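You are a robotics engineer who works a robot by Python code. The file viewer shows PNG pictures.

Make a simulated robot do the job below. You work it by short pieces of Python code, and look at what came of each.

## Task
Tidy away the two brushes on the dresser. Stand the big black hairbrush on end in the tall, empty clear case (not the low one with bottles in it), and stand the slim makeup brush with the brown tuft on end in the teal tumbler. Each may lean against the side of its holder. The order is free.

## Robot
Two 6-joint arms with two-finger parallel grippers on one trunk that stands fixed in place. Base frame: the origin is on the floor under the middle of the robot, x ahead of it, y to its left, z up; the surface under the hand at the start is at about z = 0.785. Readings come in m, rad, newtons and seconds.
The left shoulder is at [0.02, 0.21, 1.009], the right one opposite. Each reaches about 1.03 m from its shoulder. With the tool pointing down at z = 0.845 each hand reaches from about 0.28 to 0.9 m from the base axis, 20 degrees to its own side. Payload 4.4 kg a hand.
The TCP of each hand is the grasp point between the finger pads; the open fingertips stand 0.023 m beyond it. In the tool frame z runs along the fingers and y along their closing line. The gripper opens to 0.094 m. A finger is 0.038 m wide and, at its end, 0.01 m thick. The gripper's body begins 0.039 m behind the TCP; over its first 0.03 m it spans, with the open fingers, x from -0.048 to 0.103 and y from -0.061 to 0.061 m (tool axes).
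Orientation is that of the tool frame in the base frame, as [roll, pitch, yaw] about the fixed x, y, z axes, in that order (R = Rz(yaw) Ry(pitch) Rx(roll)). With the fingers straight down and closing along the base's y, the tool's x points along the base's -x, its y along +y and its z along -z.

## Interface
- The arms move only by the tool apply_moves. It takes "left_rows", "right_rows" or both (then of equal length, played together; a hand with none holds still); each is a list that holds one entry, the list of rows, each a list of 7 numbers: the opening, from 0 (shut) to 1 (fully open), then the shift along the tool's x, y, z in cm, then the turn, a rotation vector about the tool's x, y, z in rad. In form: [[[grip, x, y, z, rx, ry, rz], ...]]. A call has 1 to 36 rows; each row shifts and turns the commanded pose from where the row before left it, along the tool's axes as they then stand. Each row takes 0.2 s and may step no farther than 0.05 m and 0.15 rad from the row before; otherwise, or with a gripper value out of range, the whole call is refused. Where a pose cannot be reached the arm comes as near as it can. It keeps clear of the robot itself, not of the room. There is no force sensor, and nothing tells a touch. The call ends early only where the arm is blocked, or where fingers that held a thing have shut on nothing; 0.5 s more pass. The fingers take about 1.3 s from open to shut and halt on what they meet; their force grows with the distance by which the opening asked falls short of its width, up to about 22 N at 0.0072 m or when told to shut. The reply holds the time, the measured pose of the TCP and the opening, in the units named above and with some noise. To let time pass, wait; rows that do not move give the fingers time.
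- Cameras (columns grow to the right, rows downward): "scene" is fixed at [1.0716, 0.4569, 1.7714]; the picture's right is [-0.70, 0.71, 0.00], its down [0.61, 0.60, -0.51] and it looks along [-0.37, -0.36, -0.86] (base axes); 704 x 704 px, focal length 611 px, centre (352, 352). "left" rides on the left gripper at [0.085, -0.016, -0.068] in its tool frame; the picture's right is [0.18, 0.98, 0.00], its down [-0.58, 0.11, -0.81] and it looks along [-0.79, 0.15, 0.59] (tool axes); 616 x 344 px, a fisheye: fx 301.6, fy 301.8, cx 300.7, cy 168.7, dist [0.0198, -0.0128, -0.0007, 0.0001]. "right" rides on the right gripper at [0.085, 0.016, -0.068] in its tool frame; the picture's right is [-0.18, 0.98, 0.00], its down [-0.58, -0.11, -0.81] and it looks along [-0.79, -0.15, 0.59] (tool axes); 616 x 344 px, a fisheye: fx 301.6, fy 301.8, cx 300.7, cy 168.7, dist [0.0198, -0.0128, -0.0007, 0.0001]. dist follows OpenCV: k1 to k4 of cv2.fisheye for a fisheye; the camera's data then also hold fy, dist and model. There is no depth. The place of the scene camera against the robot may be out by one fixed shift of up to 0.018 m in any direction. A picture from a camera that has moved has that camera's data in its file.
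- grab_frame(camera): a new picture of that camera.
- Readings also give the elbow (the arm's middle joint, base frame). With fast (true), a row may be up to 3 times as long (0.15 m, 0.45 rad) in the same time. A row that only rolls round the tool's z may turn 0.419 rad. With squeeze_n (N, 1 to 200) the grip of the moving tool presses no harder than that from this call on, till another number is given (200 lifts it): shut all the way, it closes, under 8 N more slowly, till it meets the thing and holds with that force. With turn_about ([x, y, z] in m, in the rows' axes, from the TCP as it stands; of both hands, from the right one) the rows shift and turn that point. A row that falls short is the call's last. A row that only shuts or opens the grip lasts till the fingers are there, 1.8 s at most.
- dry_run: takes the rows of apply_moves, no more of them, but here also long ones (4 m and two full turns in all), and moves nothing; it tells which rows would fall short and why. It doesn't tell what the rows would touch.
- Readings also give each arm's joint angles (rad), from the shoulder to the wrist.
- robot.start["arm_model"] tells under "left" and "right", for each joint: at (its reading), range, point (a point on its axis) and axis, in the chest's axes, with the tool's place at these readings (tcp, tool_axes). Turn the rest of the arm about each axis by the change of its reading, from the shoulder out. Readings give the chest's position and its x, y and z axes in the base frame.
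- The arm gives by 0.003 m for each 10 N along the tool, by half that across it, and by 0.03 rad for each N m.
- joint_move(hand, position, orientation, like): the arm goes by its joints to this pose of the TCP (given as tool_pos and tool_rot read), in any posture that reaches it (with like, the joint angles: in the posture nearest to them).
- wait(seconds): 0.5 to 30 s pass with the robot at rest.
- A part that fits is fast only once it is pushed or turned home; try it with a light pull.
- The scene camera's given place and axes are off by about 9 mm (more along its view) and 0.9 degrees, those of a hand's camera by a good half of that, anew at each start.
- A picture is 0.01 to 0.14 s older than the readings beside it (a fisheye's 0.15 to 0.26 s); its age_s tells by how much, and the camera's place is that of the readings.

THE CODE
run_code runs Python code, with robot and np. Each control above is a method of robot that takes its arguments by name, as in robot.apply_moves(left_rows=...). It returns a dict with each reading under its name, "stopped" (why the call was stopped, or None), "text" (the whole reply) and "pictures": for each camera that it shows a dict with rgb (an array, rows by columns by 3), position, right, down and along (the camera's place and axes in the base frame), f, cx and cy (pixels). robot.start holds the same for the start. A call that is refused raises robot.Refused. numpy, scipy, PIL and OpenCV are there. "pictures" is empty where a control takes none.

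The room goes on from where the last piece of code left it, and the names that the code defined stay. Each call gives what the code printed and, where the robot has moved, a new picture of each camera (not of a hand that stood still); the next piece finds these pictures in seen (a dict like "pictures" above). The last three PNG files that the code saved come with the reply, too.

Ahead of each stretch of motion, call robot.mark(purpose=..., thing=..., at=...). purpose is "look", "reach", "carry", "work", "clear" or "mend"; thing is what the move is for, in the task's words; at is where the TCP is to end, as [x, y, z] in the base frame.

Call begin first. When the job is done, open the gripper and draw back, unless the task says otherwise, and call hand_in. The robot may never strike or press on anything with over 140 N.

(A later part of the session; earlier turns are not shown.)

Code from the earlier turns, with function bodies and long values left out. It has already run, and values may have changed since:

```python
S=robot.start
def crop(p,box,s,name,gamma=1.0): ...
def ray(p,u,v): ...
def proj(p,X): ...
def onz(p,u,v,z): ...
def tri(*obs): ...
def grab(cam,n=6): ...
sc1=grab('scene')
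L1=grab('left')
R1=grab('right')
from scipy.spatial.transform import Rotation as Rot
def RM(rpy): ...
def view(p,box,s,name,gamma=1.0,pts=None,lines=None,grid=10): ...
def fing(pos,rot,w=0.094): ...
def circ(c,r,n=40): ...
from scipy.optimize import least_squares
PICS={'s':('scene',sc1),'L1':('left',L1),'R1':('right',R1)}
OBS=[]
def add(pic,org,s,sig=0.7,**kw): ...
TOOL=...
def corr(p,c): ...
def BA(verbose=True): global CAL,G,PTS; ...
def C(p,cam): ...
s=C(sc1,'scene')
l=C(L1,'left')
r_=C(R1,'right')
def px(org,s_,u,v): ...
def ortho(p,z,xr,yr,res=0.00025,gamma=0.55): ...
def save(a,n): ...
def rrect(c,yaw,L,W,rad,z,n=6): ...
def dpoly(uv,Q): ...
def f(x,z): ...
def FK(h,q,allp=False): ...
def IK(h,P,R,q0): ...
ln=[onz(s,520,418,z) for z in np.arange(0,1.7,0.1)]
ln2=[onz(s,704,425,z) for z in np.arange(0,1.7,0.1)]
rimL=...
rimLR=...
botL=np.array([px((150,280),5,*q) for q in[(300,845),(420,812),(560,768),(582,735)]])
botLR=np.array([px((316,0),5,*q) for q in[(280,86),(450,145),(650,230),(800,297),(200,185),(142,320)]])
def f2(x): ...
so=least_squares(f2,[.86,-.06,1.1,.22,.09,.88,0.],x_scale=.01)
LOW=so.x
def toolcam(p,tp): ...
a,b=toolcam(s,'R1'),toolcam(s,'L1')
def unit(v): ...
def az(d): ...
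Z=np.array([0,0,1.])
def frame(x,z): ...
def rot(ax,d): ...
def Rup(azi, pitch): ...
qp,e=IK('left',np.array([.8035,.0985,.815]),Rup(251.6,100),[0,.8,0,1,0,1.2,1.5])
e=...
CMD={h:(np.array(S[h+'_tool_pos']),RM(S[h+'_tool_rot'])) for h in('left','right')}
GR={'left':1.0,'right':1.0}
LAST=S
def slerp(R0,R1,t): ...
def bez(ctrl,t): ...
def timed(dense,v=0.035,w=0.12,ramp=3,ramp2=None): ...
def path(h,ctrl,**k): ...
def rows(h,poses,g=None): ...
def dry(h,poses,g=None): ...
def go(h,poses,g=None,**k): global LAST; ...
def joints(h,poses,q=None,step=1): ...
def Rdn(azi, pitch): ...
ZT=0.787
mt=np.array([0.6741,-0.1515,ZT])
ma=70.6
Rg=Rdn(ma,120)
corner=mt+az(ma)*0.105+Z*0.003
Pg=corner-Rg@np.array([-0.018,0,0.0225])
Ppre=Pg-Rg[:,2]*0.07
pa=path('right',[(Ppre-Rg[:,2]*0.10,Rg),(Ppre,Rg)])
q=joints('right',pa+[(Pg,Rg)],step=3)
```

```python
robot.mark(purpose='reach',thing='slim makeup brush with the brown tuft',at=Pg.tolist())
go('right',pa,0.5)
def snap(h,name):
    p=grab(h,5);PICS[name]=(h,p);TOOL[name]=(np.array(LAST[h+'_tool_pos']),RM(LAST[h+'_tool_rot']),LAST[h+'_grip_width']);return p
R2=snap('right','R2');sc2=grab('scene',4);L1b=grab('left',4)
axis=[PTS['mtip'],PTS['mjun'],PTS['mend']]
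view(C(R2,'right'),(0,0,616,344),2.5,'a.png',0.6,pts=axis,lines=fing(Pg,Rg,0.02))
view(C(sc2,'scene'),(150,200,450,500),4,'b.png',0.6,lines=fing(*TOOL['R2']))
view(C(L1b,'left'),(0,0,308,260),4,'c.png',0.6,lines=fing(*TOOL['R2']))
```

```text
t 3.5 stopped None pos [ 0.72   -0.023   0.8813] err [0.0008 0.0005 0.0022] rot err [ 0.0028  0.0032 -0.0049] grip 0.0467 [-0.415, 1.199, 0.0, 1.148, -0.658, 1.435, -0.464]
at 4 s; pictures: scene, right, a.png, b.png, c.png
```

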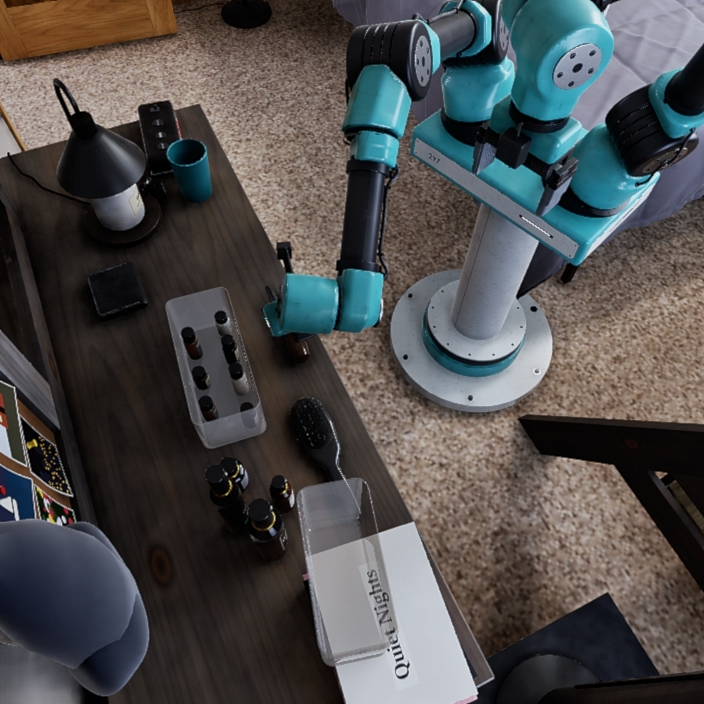

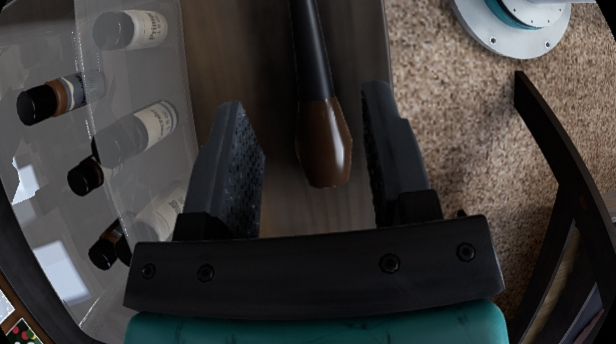

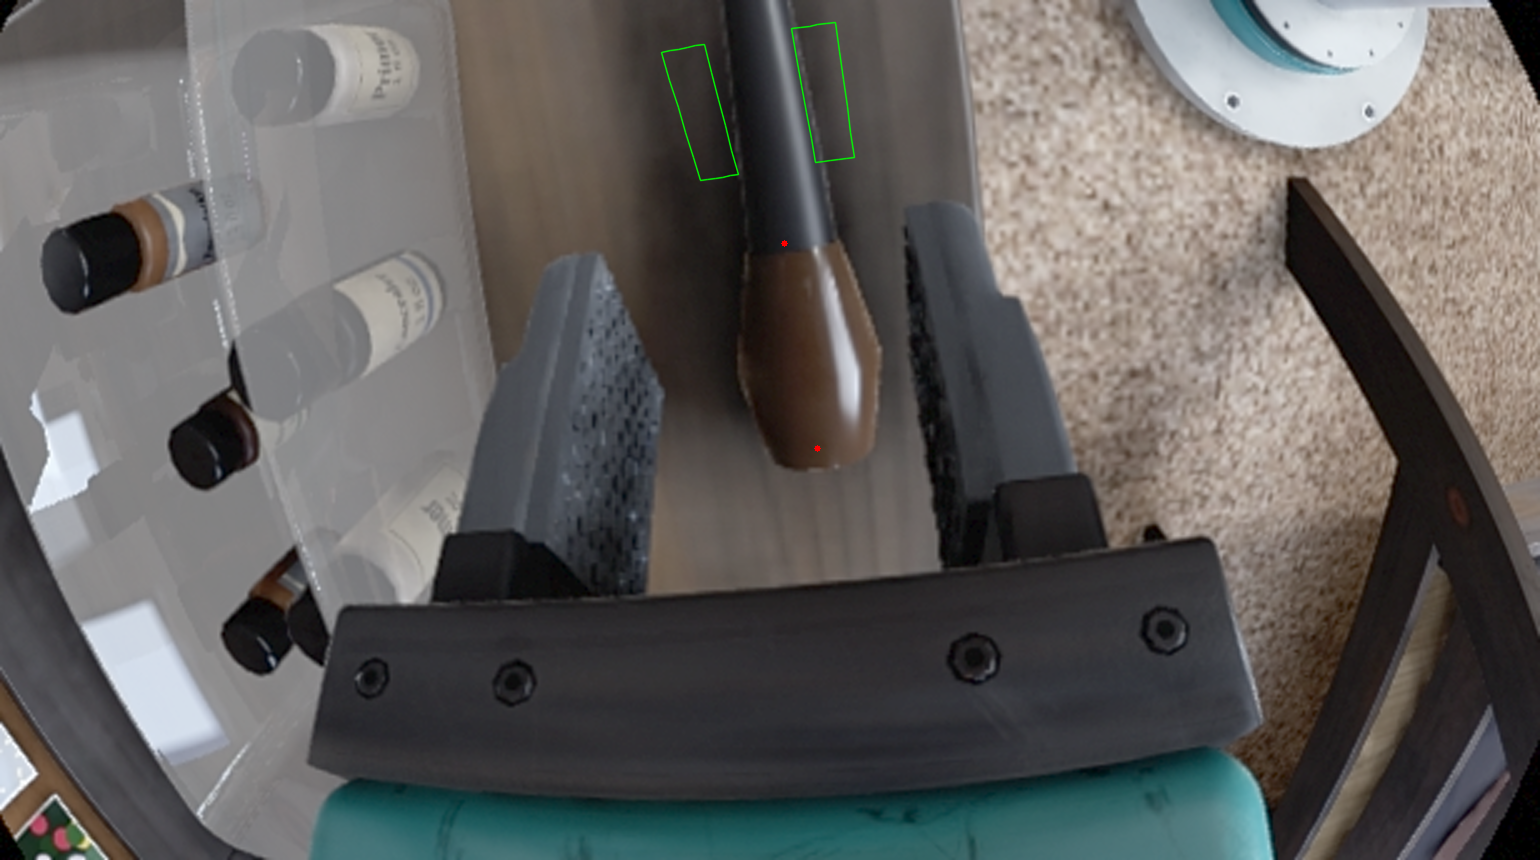

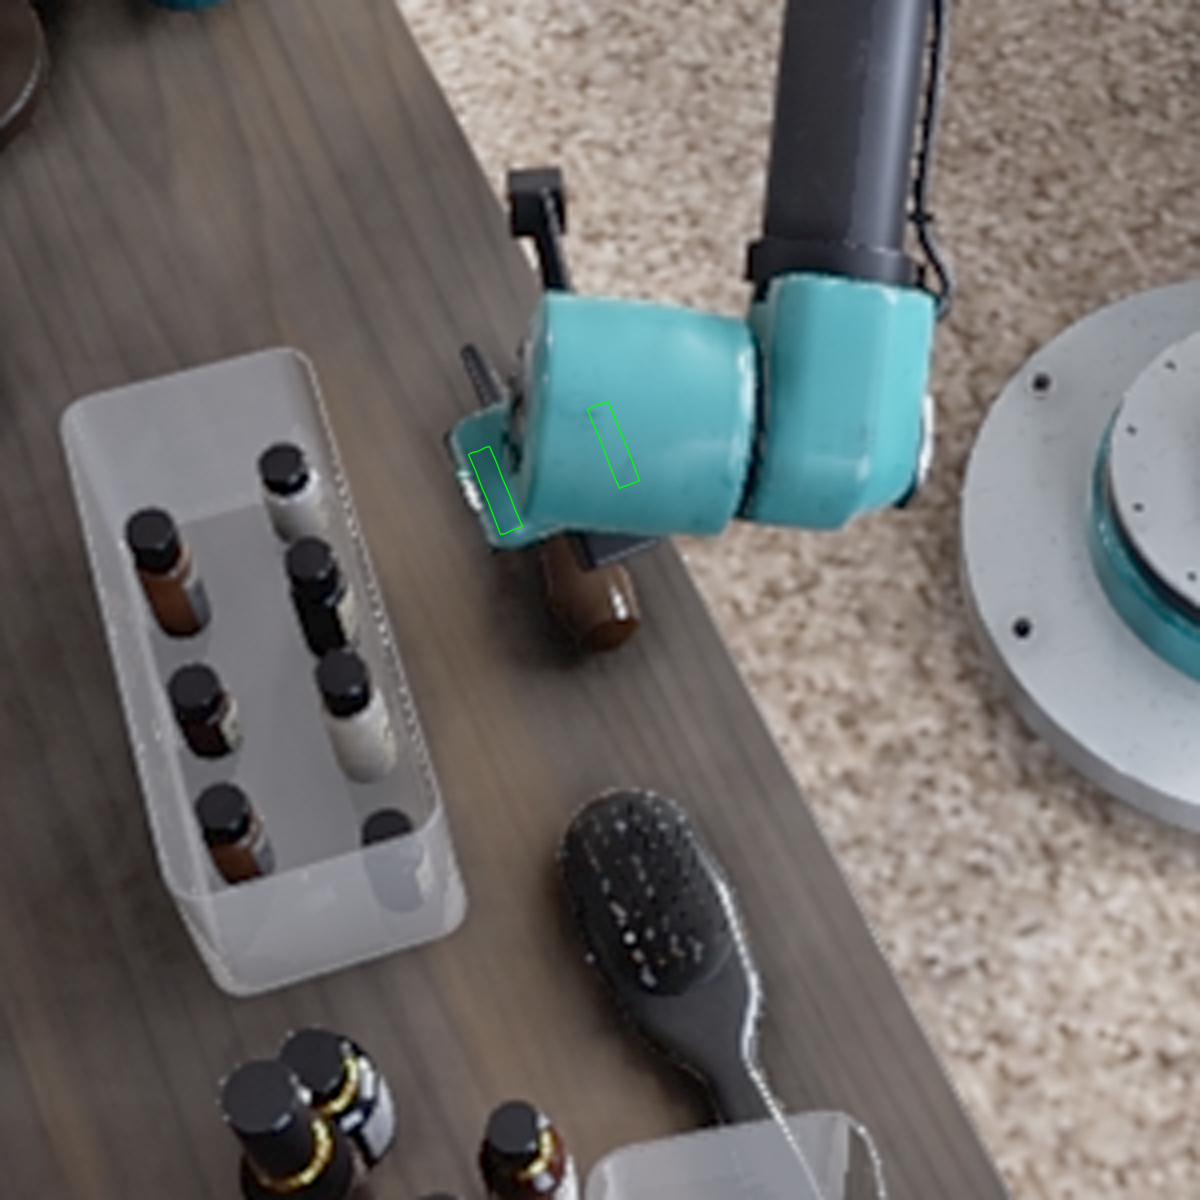

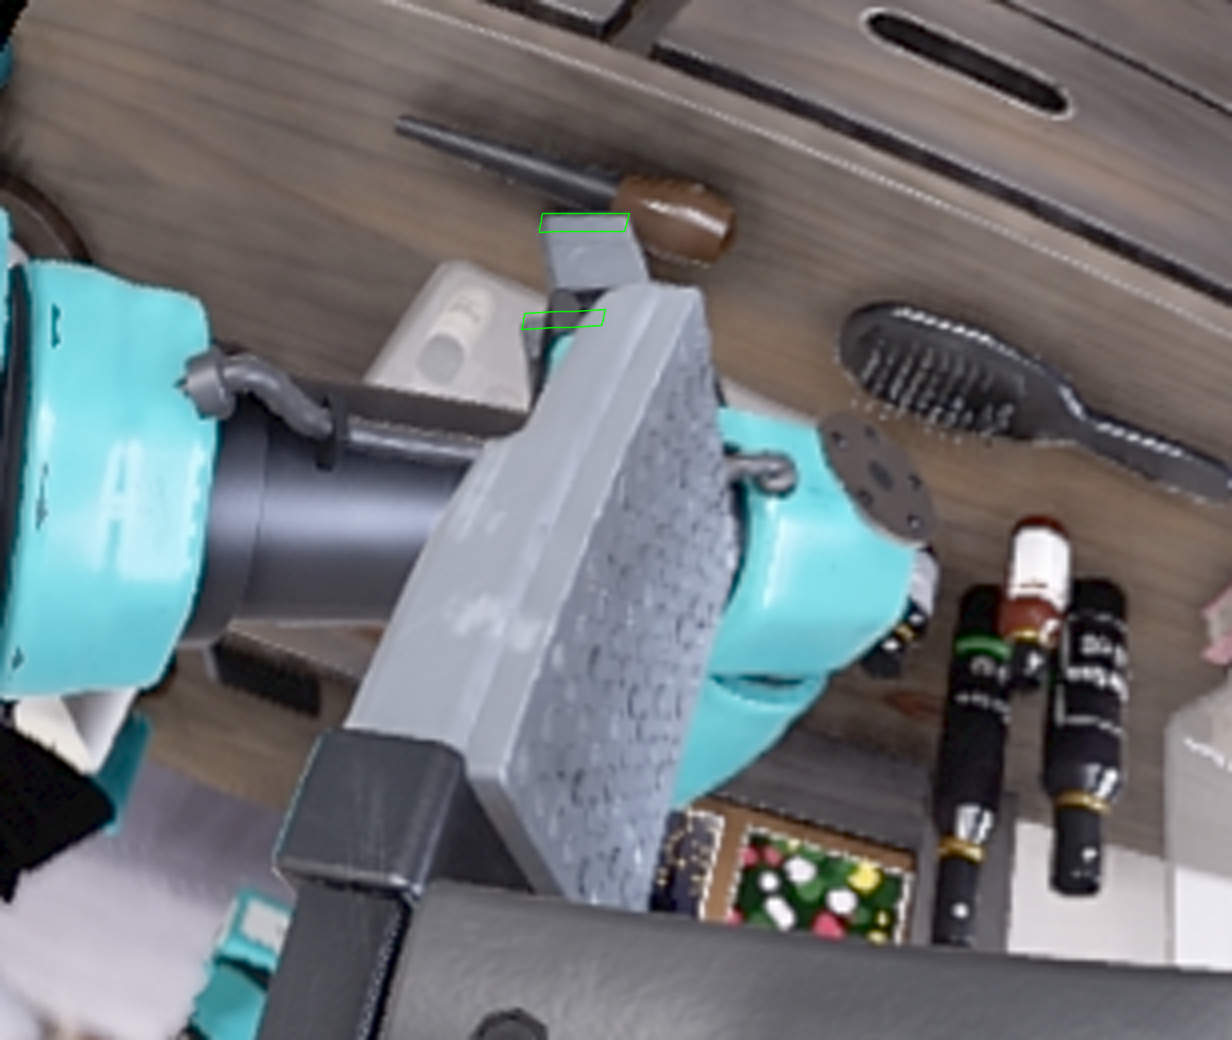

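```python
r2=C(R2,'right')
for k in range(6):
    a=G[11]+k*np.pi/3;print(k,(proj(r2,[G[9]*np.cos(a),G[9]*np.sin(a),G[10]])[0]+.5)*2.5)
add('R2',(0,0),2.5,c1=(62,271),c0=(249,79,1),c4=(191,450),mjun=(791,243,2),mend=(820,450,2),c3=(243,640,1.5),B_2=(1233,101),B_3=(1369,111),leg1=(1288,179),leg2=(1286,263),lknot=(1458,506,1))
add('s',(150,280),5,c0=(353,177),c4=(241,457))
add('s',(464,380),4,leg1=(218,156),leg2=(307,292),lknot=(670,253,1))
add('R1',(316,0),5,c0=(335,250,1.2))
add('R2',(0,0),2.5,T_tip_p_m_R2=(599,253,1),T_tip_m_m_R2=(664,393,1.5),T_tip_p_p_R2=(905,208,1))
add('L1',(0,0),4,T_tip_p_p_R2=(542,232,1.2),T_tip_m_p_R2=(626,232,1.5))
BA()
s=C(sc1,'scene');l=C(L1,'left');r_=C(R1,'right');r2=C(R2,'right')
nrm=az(-21)
def edge(z):
    out=[]
    for p,pts in((s,[px((150,280),5,*q) for q in[(700,3),(1000,587),(1300,1172)]]+[px((0,70),5,*q) for q in[(1100,395)]]),(l,[px((0,0),5,*q) for q in[(490,3),(900,143),(1300,308),(1530,412)]]),(r2,[px((0,0),2.5,*q) for q in[(961,3),(972,110),(982,210)]])):
        out.append(np.array([onz(p,*q,z) for q in pts]))
    k=np.polyfit(out[0][:,1],out[0][:,0],1)
    return np.degrees(np.arctan(k[0])),[(o[:,0]-np.polyval(k,o[:,1])).round(4) for o in out]
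for z in(.783,.786,.789): print(z,edge(z))
save(np.vstack([ortho(p,0.802,(0.67,0.77),(-0.16,0.04),res=0.0002) for p in (s,l,r2)]),'b.png')
```

```text
0 [1193.416  -201.4032]
1 [1134.9248  -62.7604]
2 [1230.179  101.844]
3 [1366.8444  112.1791]
4 [1416.0904  -20.1308]
5 [1336.3243 -170.3382]
{'scene': array([-0.0043,  0.0002,  0.003 , -0.0134,  0.0151, -0.0098]), 'left': array([ 0.0015, -0.0007,  0.0033, -0.0005,  0.0036,  0.0047]), 'right': array([-0.0013, -0.0028, -0.003 , -0.0014, -0.0043,  0.0018])} [ 0.0181  0.0222  0.0476  0.0177 -0.0289  0.0265  0.0211 -0.0489  0.0385
  0.2455  0.0404 -1.4291  0.7884] cost 59.035603701047556
book [0.8387 0.3657 0.894 ] [0.0014 0.0013 0.0021]
bookb [0.8414 0.3662 0.8681] [0.0032 0.0025 0.0031]
c0 [ 0.7932 -0.1344  0.8433] [0.0012 0.0011 0.0019]
c1 [ 0.8624 -0.1325  0.8643] [0.0013 0.0009 0.0014]
c3 [ 0.8514 -0.02    0.8732] [0.0023 0.0016 0.0024]
c4 [ 0.8918 -0.0758  0.8346] [0.0015 0.0009 0.0015]
cbig [0.9903 0.2223 0.9818] [0.0014 0.0012 0.0016]
cblue [0.9657 0.102  0.8684] [0.0015 0.0012 0.0018]
cgreen [1.0044 0.1586 1.0167] [0.0014 0.0014 0.0018]
cord [ 0.8333 -0.8569  0.7778] [0.0031 0.0095 0.0072]
cred [0.9344 0.185  0.8919] [0.0014 0.0012 0.0019]
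k1 [ 0.5634 -0.6354  0.8383] [0.0019 0.0059 0.0051]
k2 [ 0.5831 -0.5958  0.8406] [0.0016 0.005  0.0046]
k3 [ 0.6005 -0.5662  0.839 ] [0.0015 0.0044 0.0044]
lampt [ 0.7644 -0.4992  1.0405] [0.0014 0.0023 0.0017]
leg1 [ 0.1192  0.2987 -0.0052] [0.0051 0.0021 0.0094]
leg2 [ 0.1619  0.4162 -0.0066] [0.0046 0.0023 0.0088]
lknot [0.2186 0.5625 0.4362] [0.0037 0.0027 0.0053]
mend [0.7332 0.0184 0.8026] [0.0013 0.0013 0.0025]
mjun [ 0.7141 -0.0344  0.8042] [0.0012 0.0011 0.0029]
mtip [ 0.6733 -0.1527  0.7934] [0.0022 0.0021 0.0028]
navy [0.8569 0.3572 0.8205] [0.0032 0.0026 0.0034]
pk1 [0.8363 0.3645 0.788 ] [0.0026 0.0023 0.0027]
pk2 [0.9889 0.2917 0.7882] [0.0033 0.0023 0.0026]
w1 [ 0.9048 -0.4137  0.8003] [0.0021 0.0026 0.0031]
w2 [ 0.9405 -0.3175  0.8009] [0.0021 0.0021 0.0028]
[('L1', 'mtip', array([ 0.1, -2.7])), ('R1', 'c3', array([-0.9,  2.1])), ('R2', 'c3', array([22.6,  0.3])), ('R2', 'T_tip_p_m_R2', array([-1. ,  2.9])), ('R2', 'T_tip_p_p_R2', array([-0.5,  3. ]))]
0.783 (np.float64(20.13244618793896), [array([-0.0019, -0.0003,  0.0011,  0.0011]), array([-0.0029, -0.0029, -0.0019, -0.0021]), array([-0.005 , -0.0043, -0.0045])])
0.786 (np.float64(20.132446187938964), [array([-0.0019, -0.0003,  0.0011,  0.0011]), array([-0.0056, -0.0056, -0.0046, -0.0048]), array([-0.0051, -0.0044, -0.0045])])
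0.789 (np.float64(20.132446187938967), [array([-0.0019, -0.0003,  0.0011,  0.0011]), array([-0.0083, -0.0084, -0.0074, -0.0076]), array([-0.0052, -0.0045, -0.0046])])
at 4 s; pictures: b.png
```

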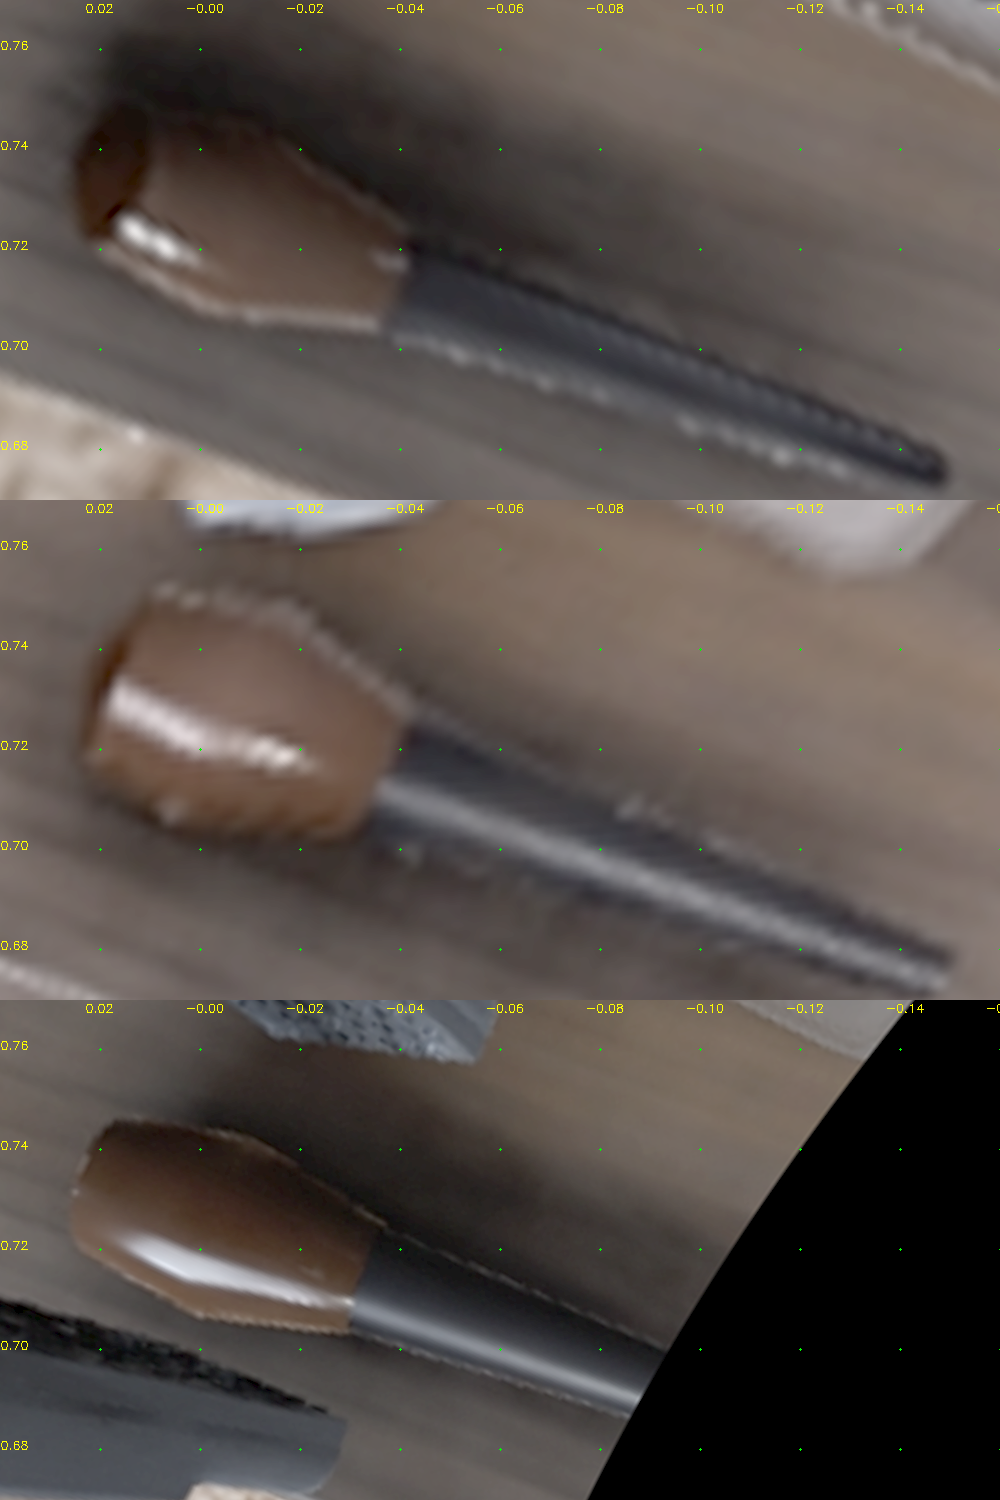

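```python
OBS[:]=[o for o in OBS if not(o[1]=='c3' and o[0]=='R2')]
corner=np.array([0.7138,-0.0347,0.790])-az(ma)*0.0155
Pg=corner-Rg@np.array([-0.018,0,0.0222]);print(Pg)
robot.mark(purpose='reach',thing='slim makeup brush with the brown tuft',at=Pg.tolist())
pa=path('right',[(Pg,Rg)],v=0.022,ramp=1,ramp2=3)
go('right',pa+[pa[-1]],[0.5]*len(pa)+[0])
R3=snap('right','R3');L1b=grab('left',4)
view(C(R3,'right'),(130,0,490,260),4,'a.png',0.5)
view(C(L1b,'left'),(70,0,230,130),8,'c.png',0.6,lines=fing(*TOOL['R3']))
```

```text
[ 0.7072 -0.0536  0.8182]
t 6.2 stopped None pos [ 0.7082 -0.054   0.8208] err [ 0.001  -0.0004  0.0026] rot err [ 0.0028  0.0032 -0.0069] grip 0.0271 [-0.36, 1.213, 0.0, 1.276, -0.712, 1.304, -0.403]
at 6 s; pictures: scene, right, a.png, c.png
```

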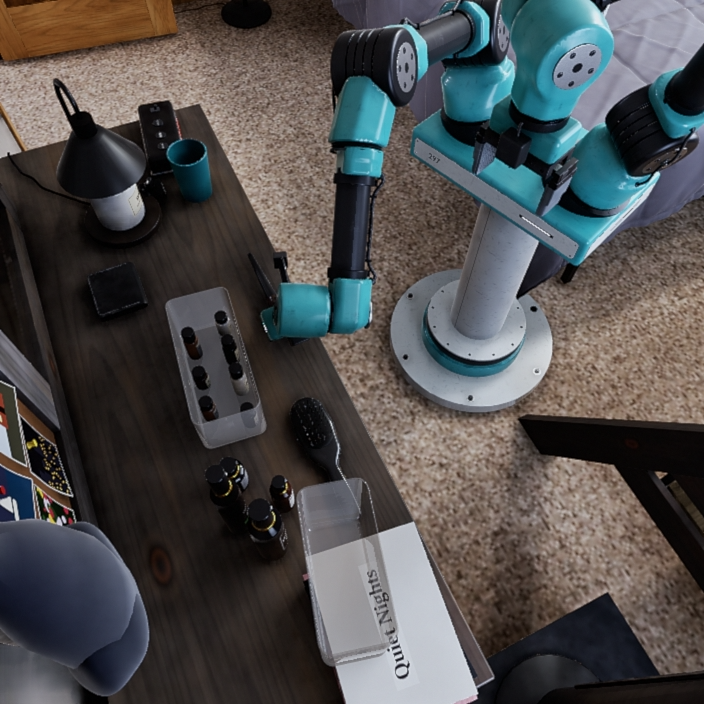

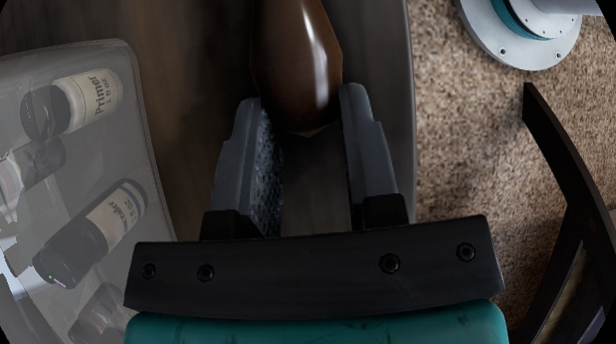

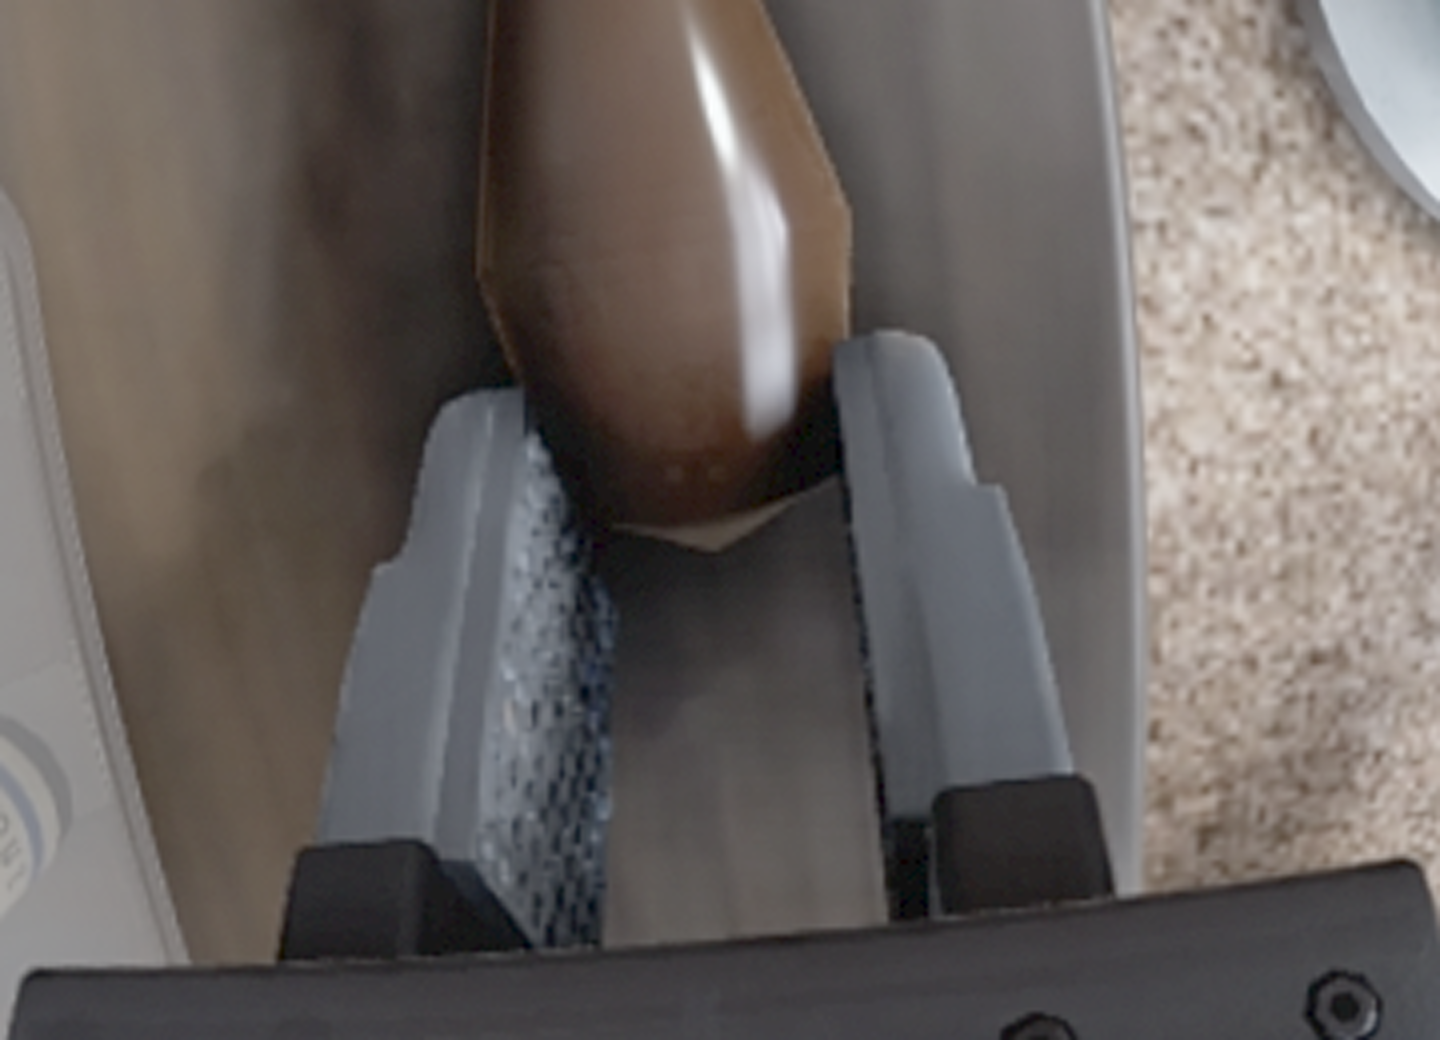

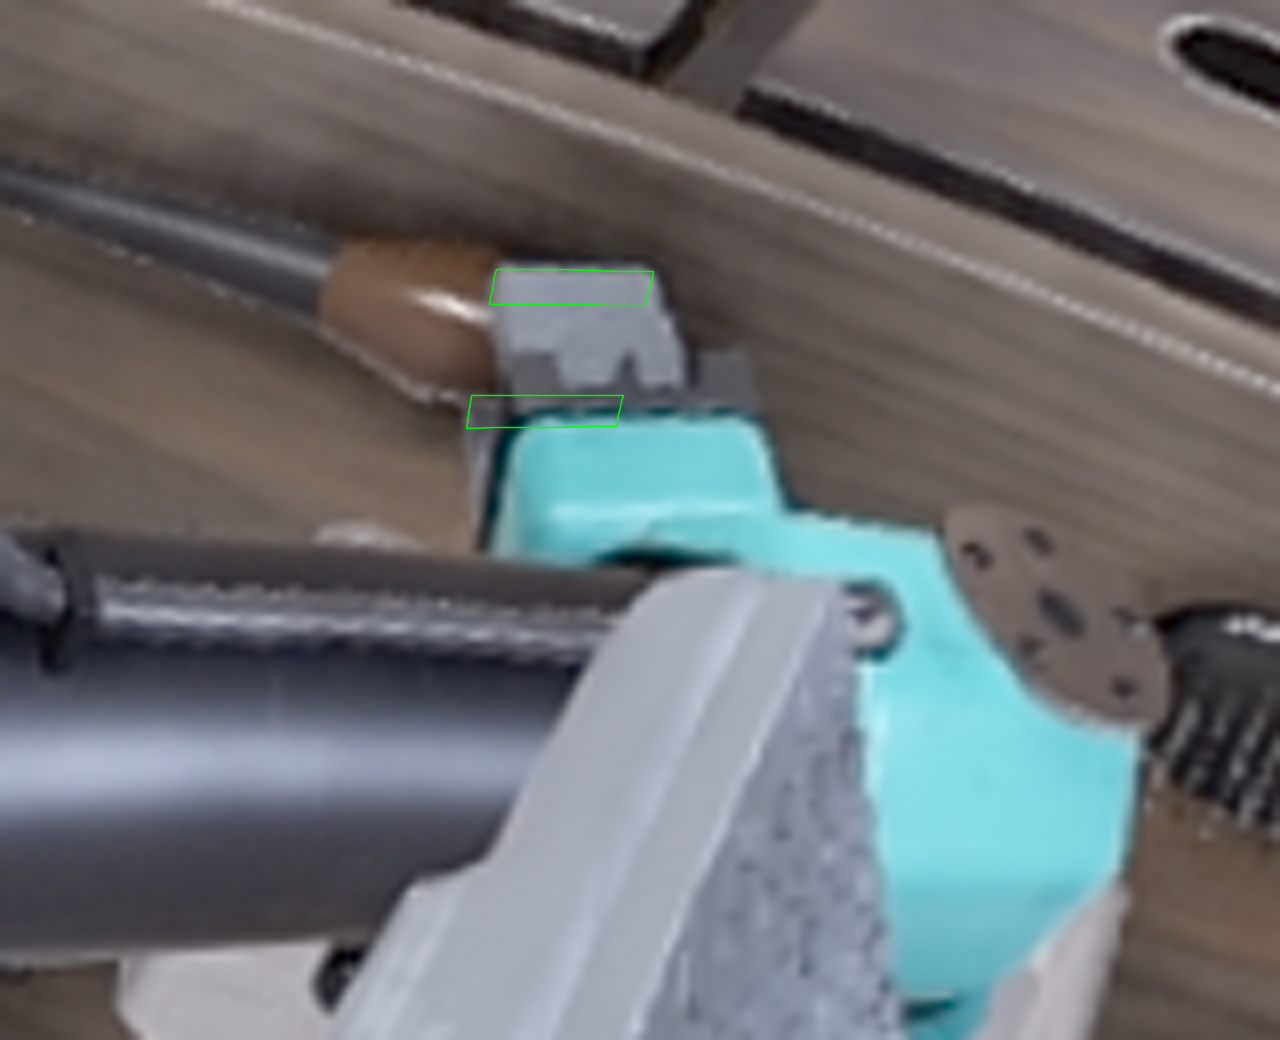

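```python
sc3=grab('scene',5);s3=C(sc3,'scene');l3=C(L1b,'left');r3=C(R3,'right')
save(np.vstack([ortho(p,0.800,(0.62,0.74),(-0.27,-0.03),res=0.00022) for p in (s3,l3,r3)]),'b.png')
view(s3,(220,230,330,350),8,'a.png',0.5)
view(l3,(30,0,180,90),8,'c.png',0.6)
print(LAST['text'])
d=np.abs(sc3['rgb'].astype(int)-sc1['rgb'].astype(int)).max(2)
```

```text
t: 6.2
left_tool_pos: [0.4928, 0.1964, 1.2062]
left_tool_rot: [-3.141, 0.0, 3.142]
left_grip_width: 0.094
left_joint angles: [-0.426, 0.188, 0.0, 1.834, -0.332, 1.285, 0.546]
left_elbow: [0.1355, 0.3159, 1.4523]
right_tool_pos: [0.7082, -0.054, 0.8208]
right_tool_rot: [3.137, -0.522, -1.914]
right_grip_width: 0.0271
right_joint angles: [-0.36, 1.213, 0.0, 1.276, -0.712, 1.304, -0.403]
right_elbow: [0.4418, -0.1022, 1.1791]
right joints allow a turn about the tool's z of: [3.316, -2.618]
chest position: [-0.0005, 0.0006, 1.0088]
chest axes: [[1.0, 0.0, 0.0], [0.0, 1.0, 0.0], [0.0, 0.0, 1.0]]
at 6 s; pictures: b.png, a.png, c.png
```

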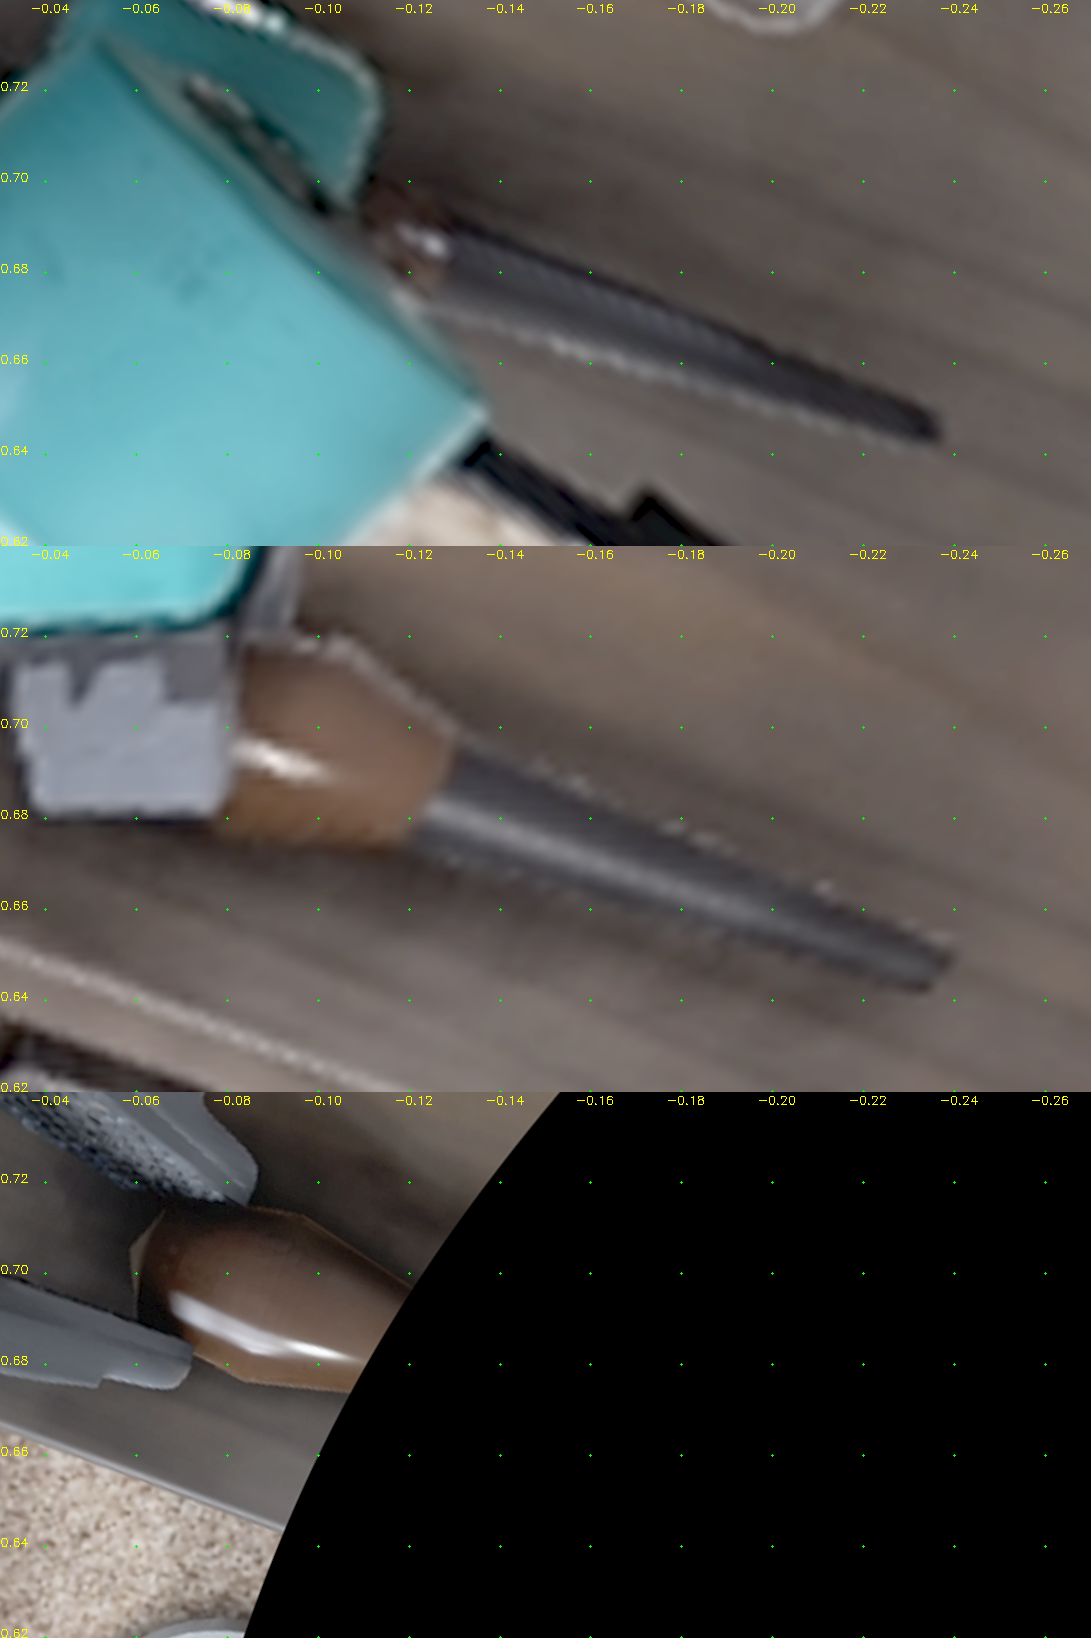

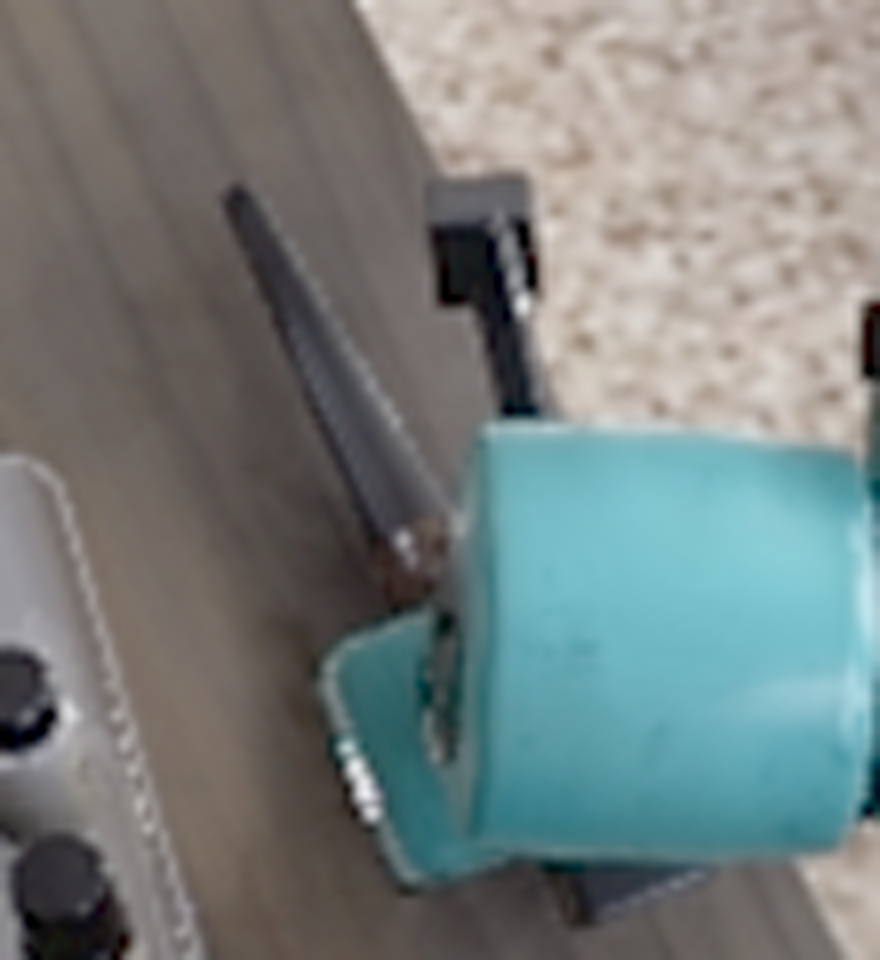

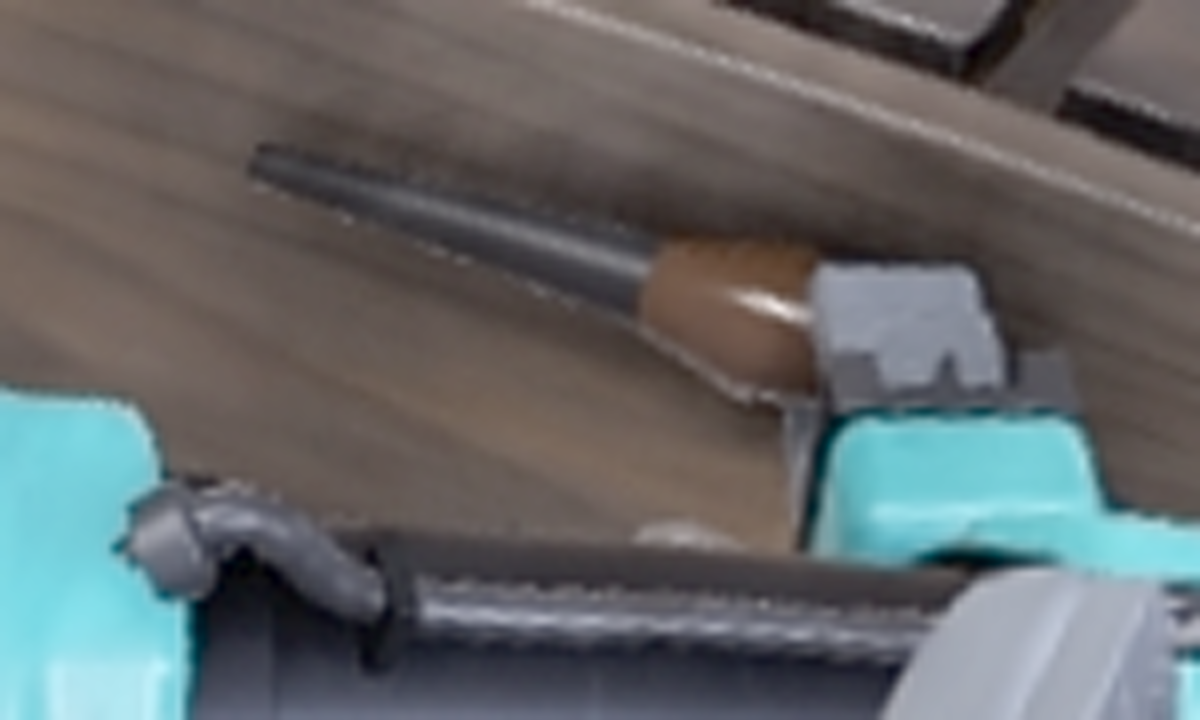

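```python
Pg=Pg+np.array([-0.0305,-0.0878,-0.001])
robot.mark(purpose='mend',thing='slim makeup brush with the brown tuft',at=Pg.tolist())
p0=CMD['right']
pa=path('right',[(p0[0]+Z*0.025-az(ma)*0.02,Rg),(Pg+Z*0.035,Rg),(Pg,Rg)],v=0.022,ramp=1,ramp2=3)
go('right',[p0]+pa,[0.6]*(len(pa)+1))
R4=snap('right','R4');L1b=grab('left',4);del PICS['R3']
view(C(R4,'right'),(130,0,490,260),3,'a.png',0.5)
view(C(L1b,'left'),(30,0,190,130),7,'c.png',0.6,lines=fing(*TOOL['R4']))
```

```text
t 8.7 stopped None pos [ 0.6783 -0.1395  0.8193] err [0.0016 0.0019 0.0021] rot err [ 0.0028  0.0032 -0.0049] grip 0.0562 [-0.257, 1.077, 0.0, 1.532, -0.813, 1.176, -0.36]
at 9 s; pictures: scene, right, a.png, c.png
```

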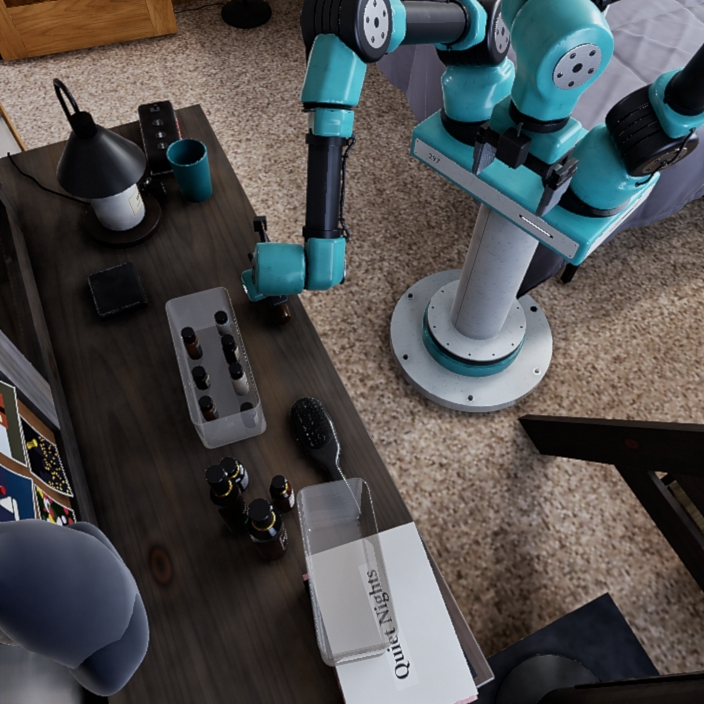

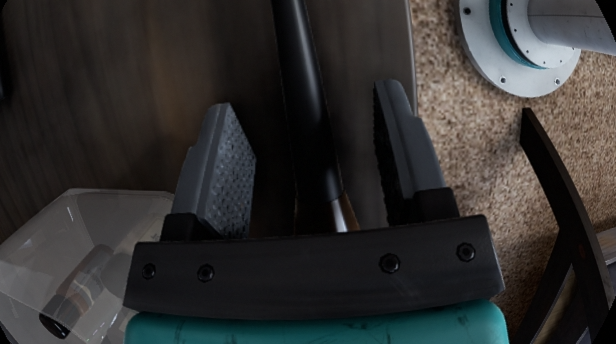

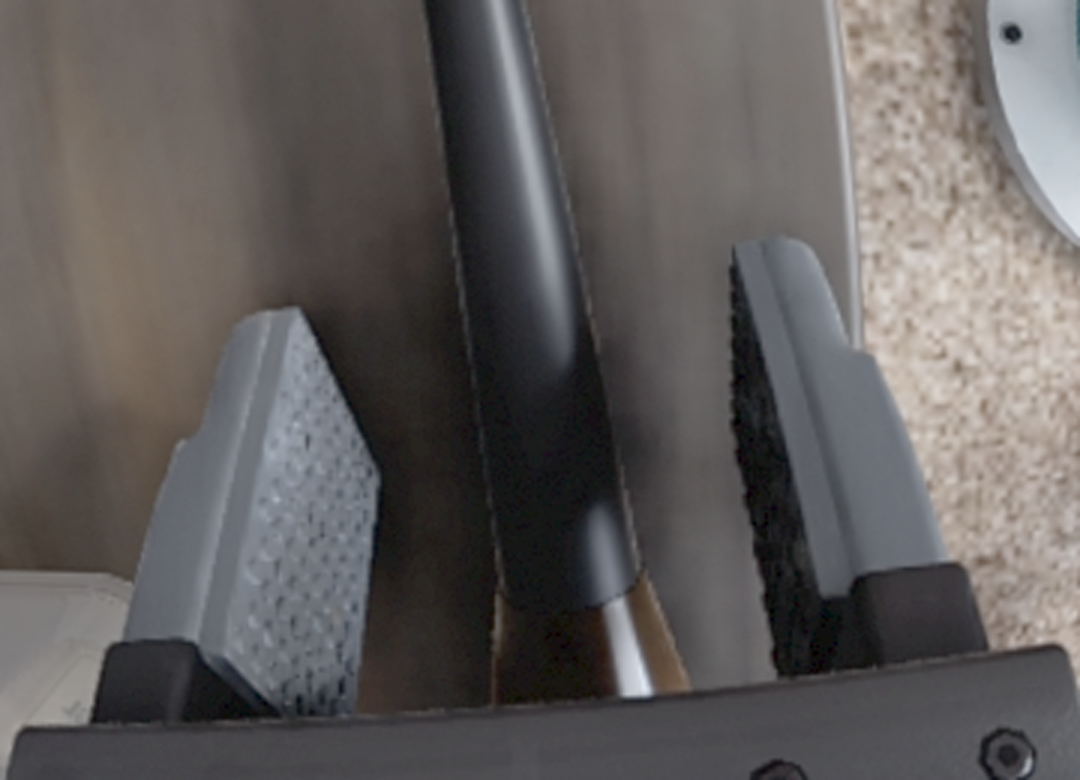

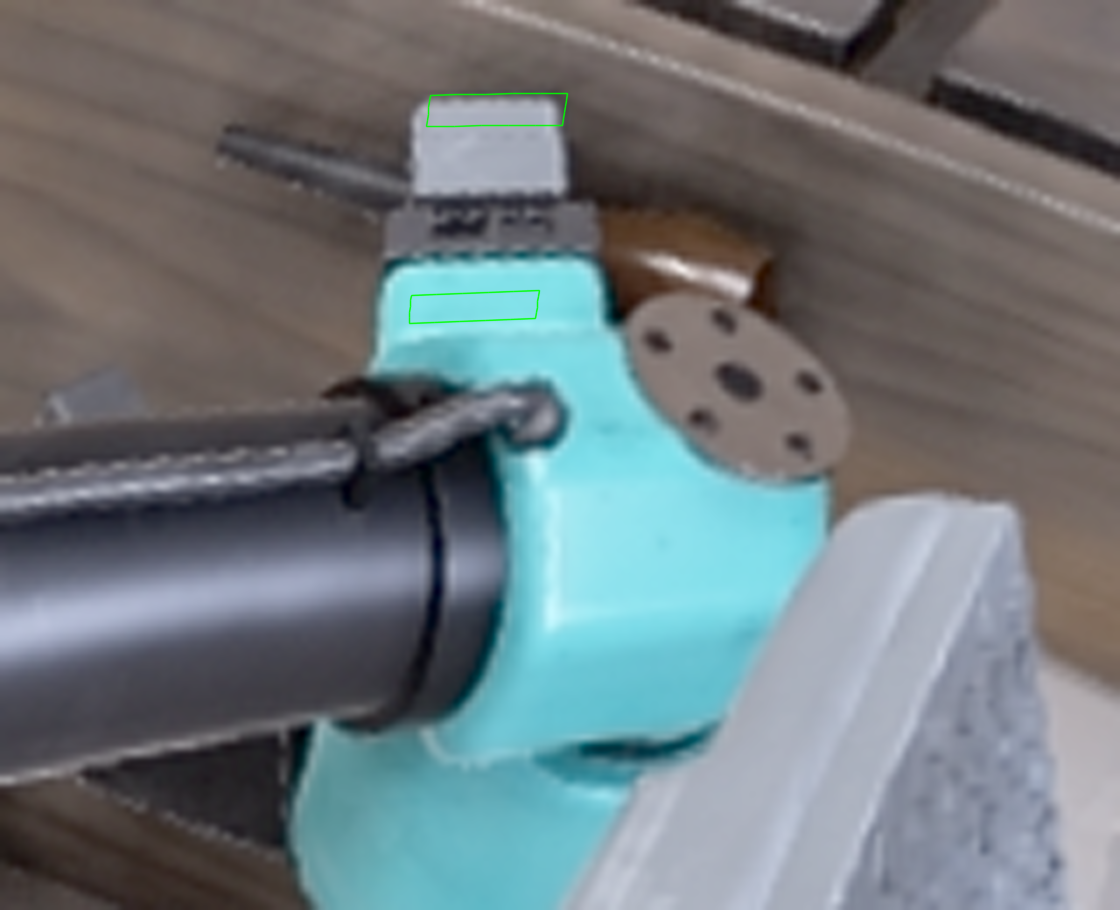

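```python
go('right',[CMD['right']],[0])
R5=snap('right','R5');L1b=grab('left',4)
view(C(R5,'right'),(130,0,490,260),3,'a.png',0.45)
view(C(L1b,'left'),(30,0,190,130),7,'c.png',0.6,lines=fing(*TOOL['R5']))
```

```text
t 9.5 stopped None pos [ 0.6782 -0.1396  0.8192] err [0.0015 0.0018 0.002 ] rot err [ 0.0028  0.0032 -0.0049] grip 0.0272 [-0.257, 1.077, 0.0, 1.532, -0.813, 1.176, -0.36]
at 10 s; pictures: scene, right, a.png, c.png
```

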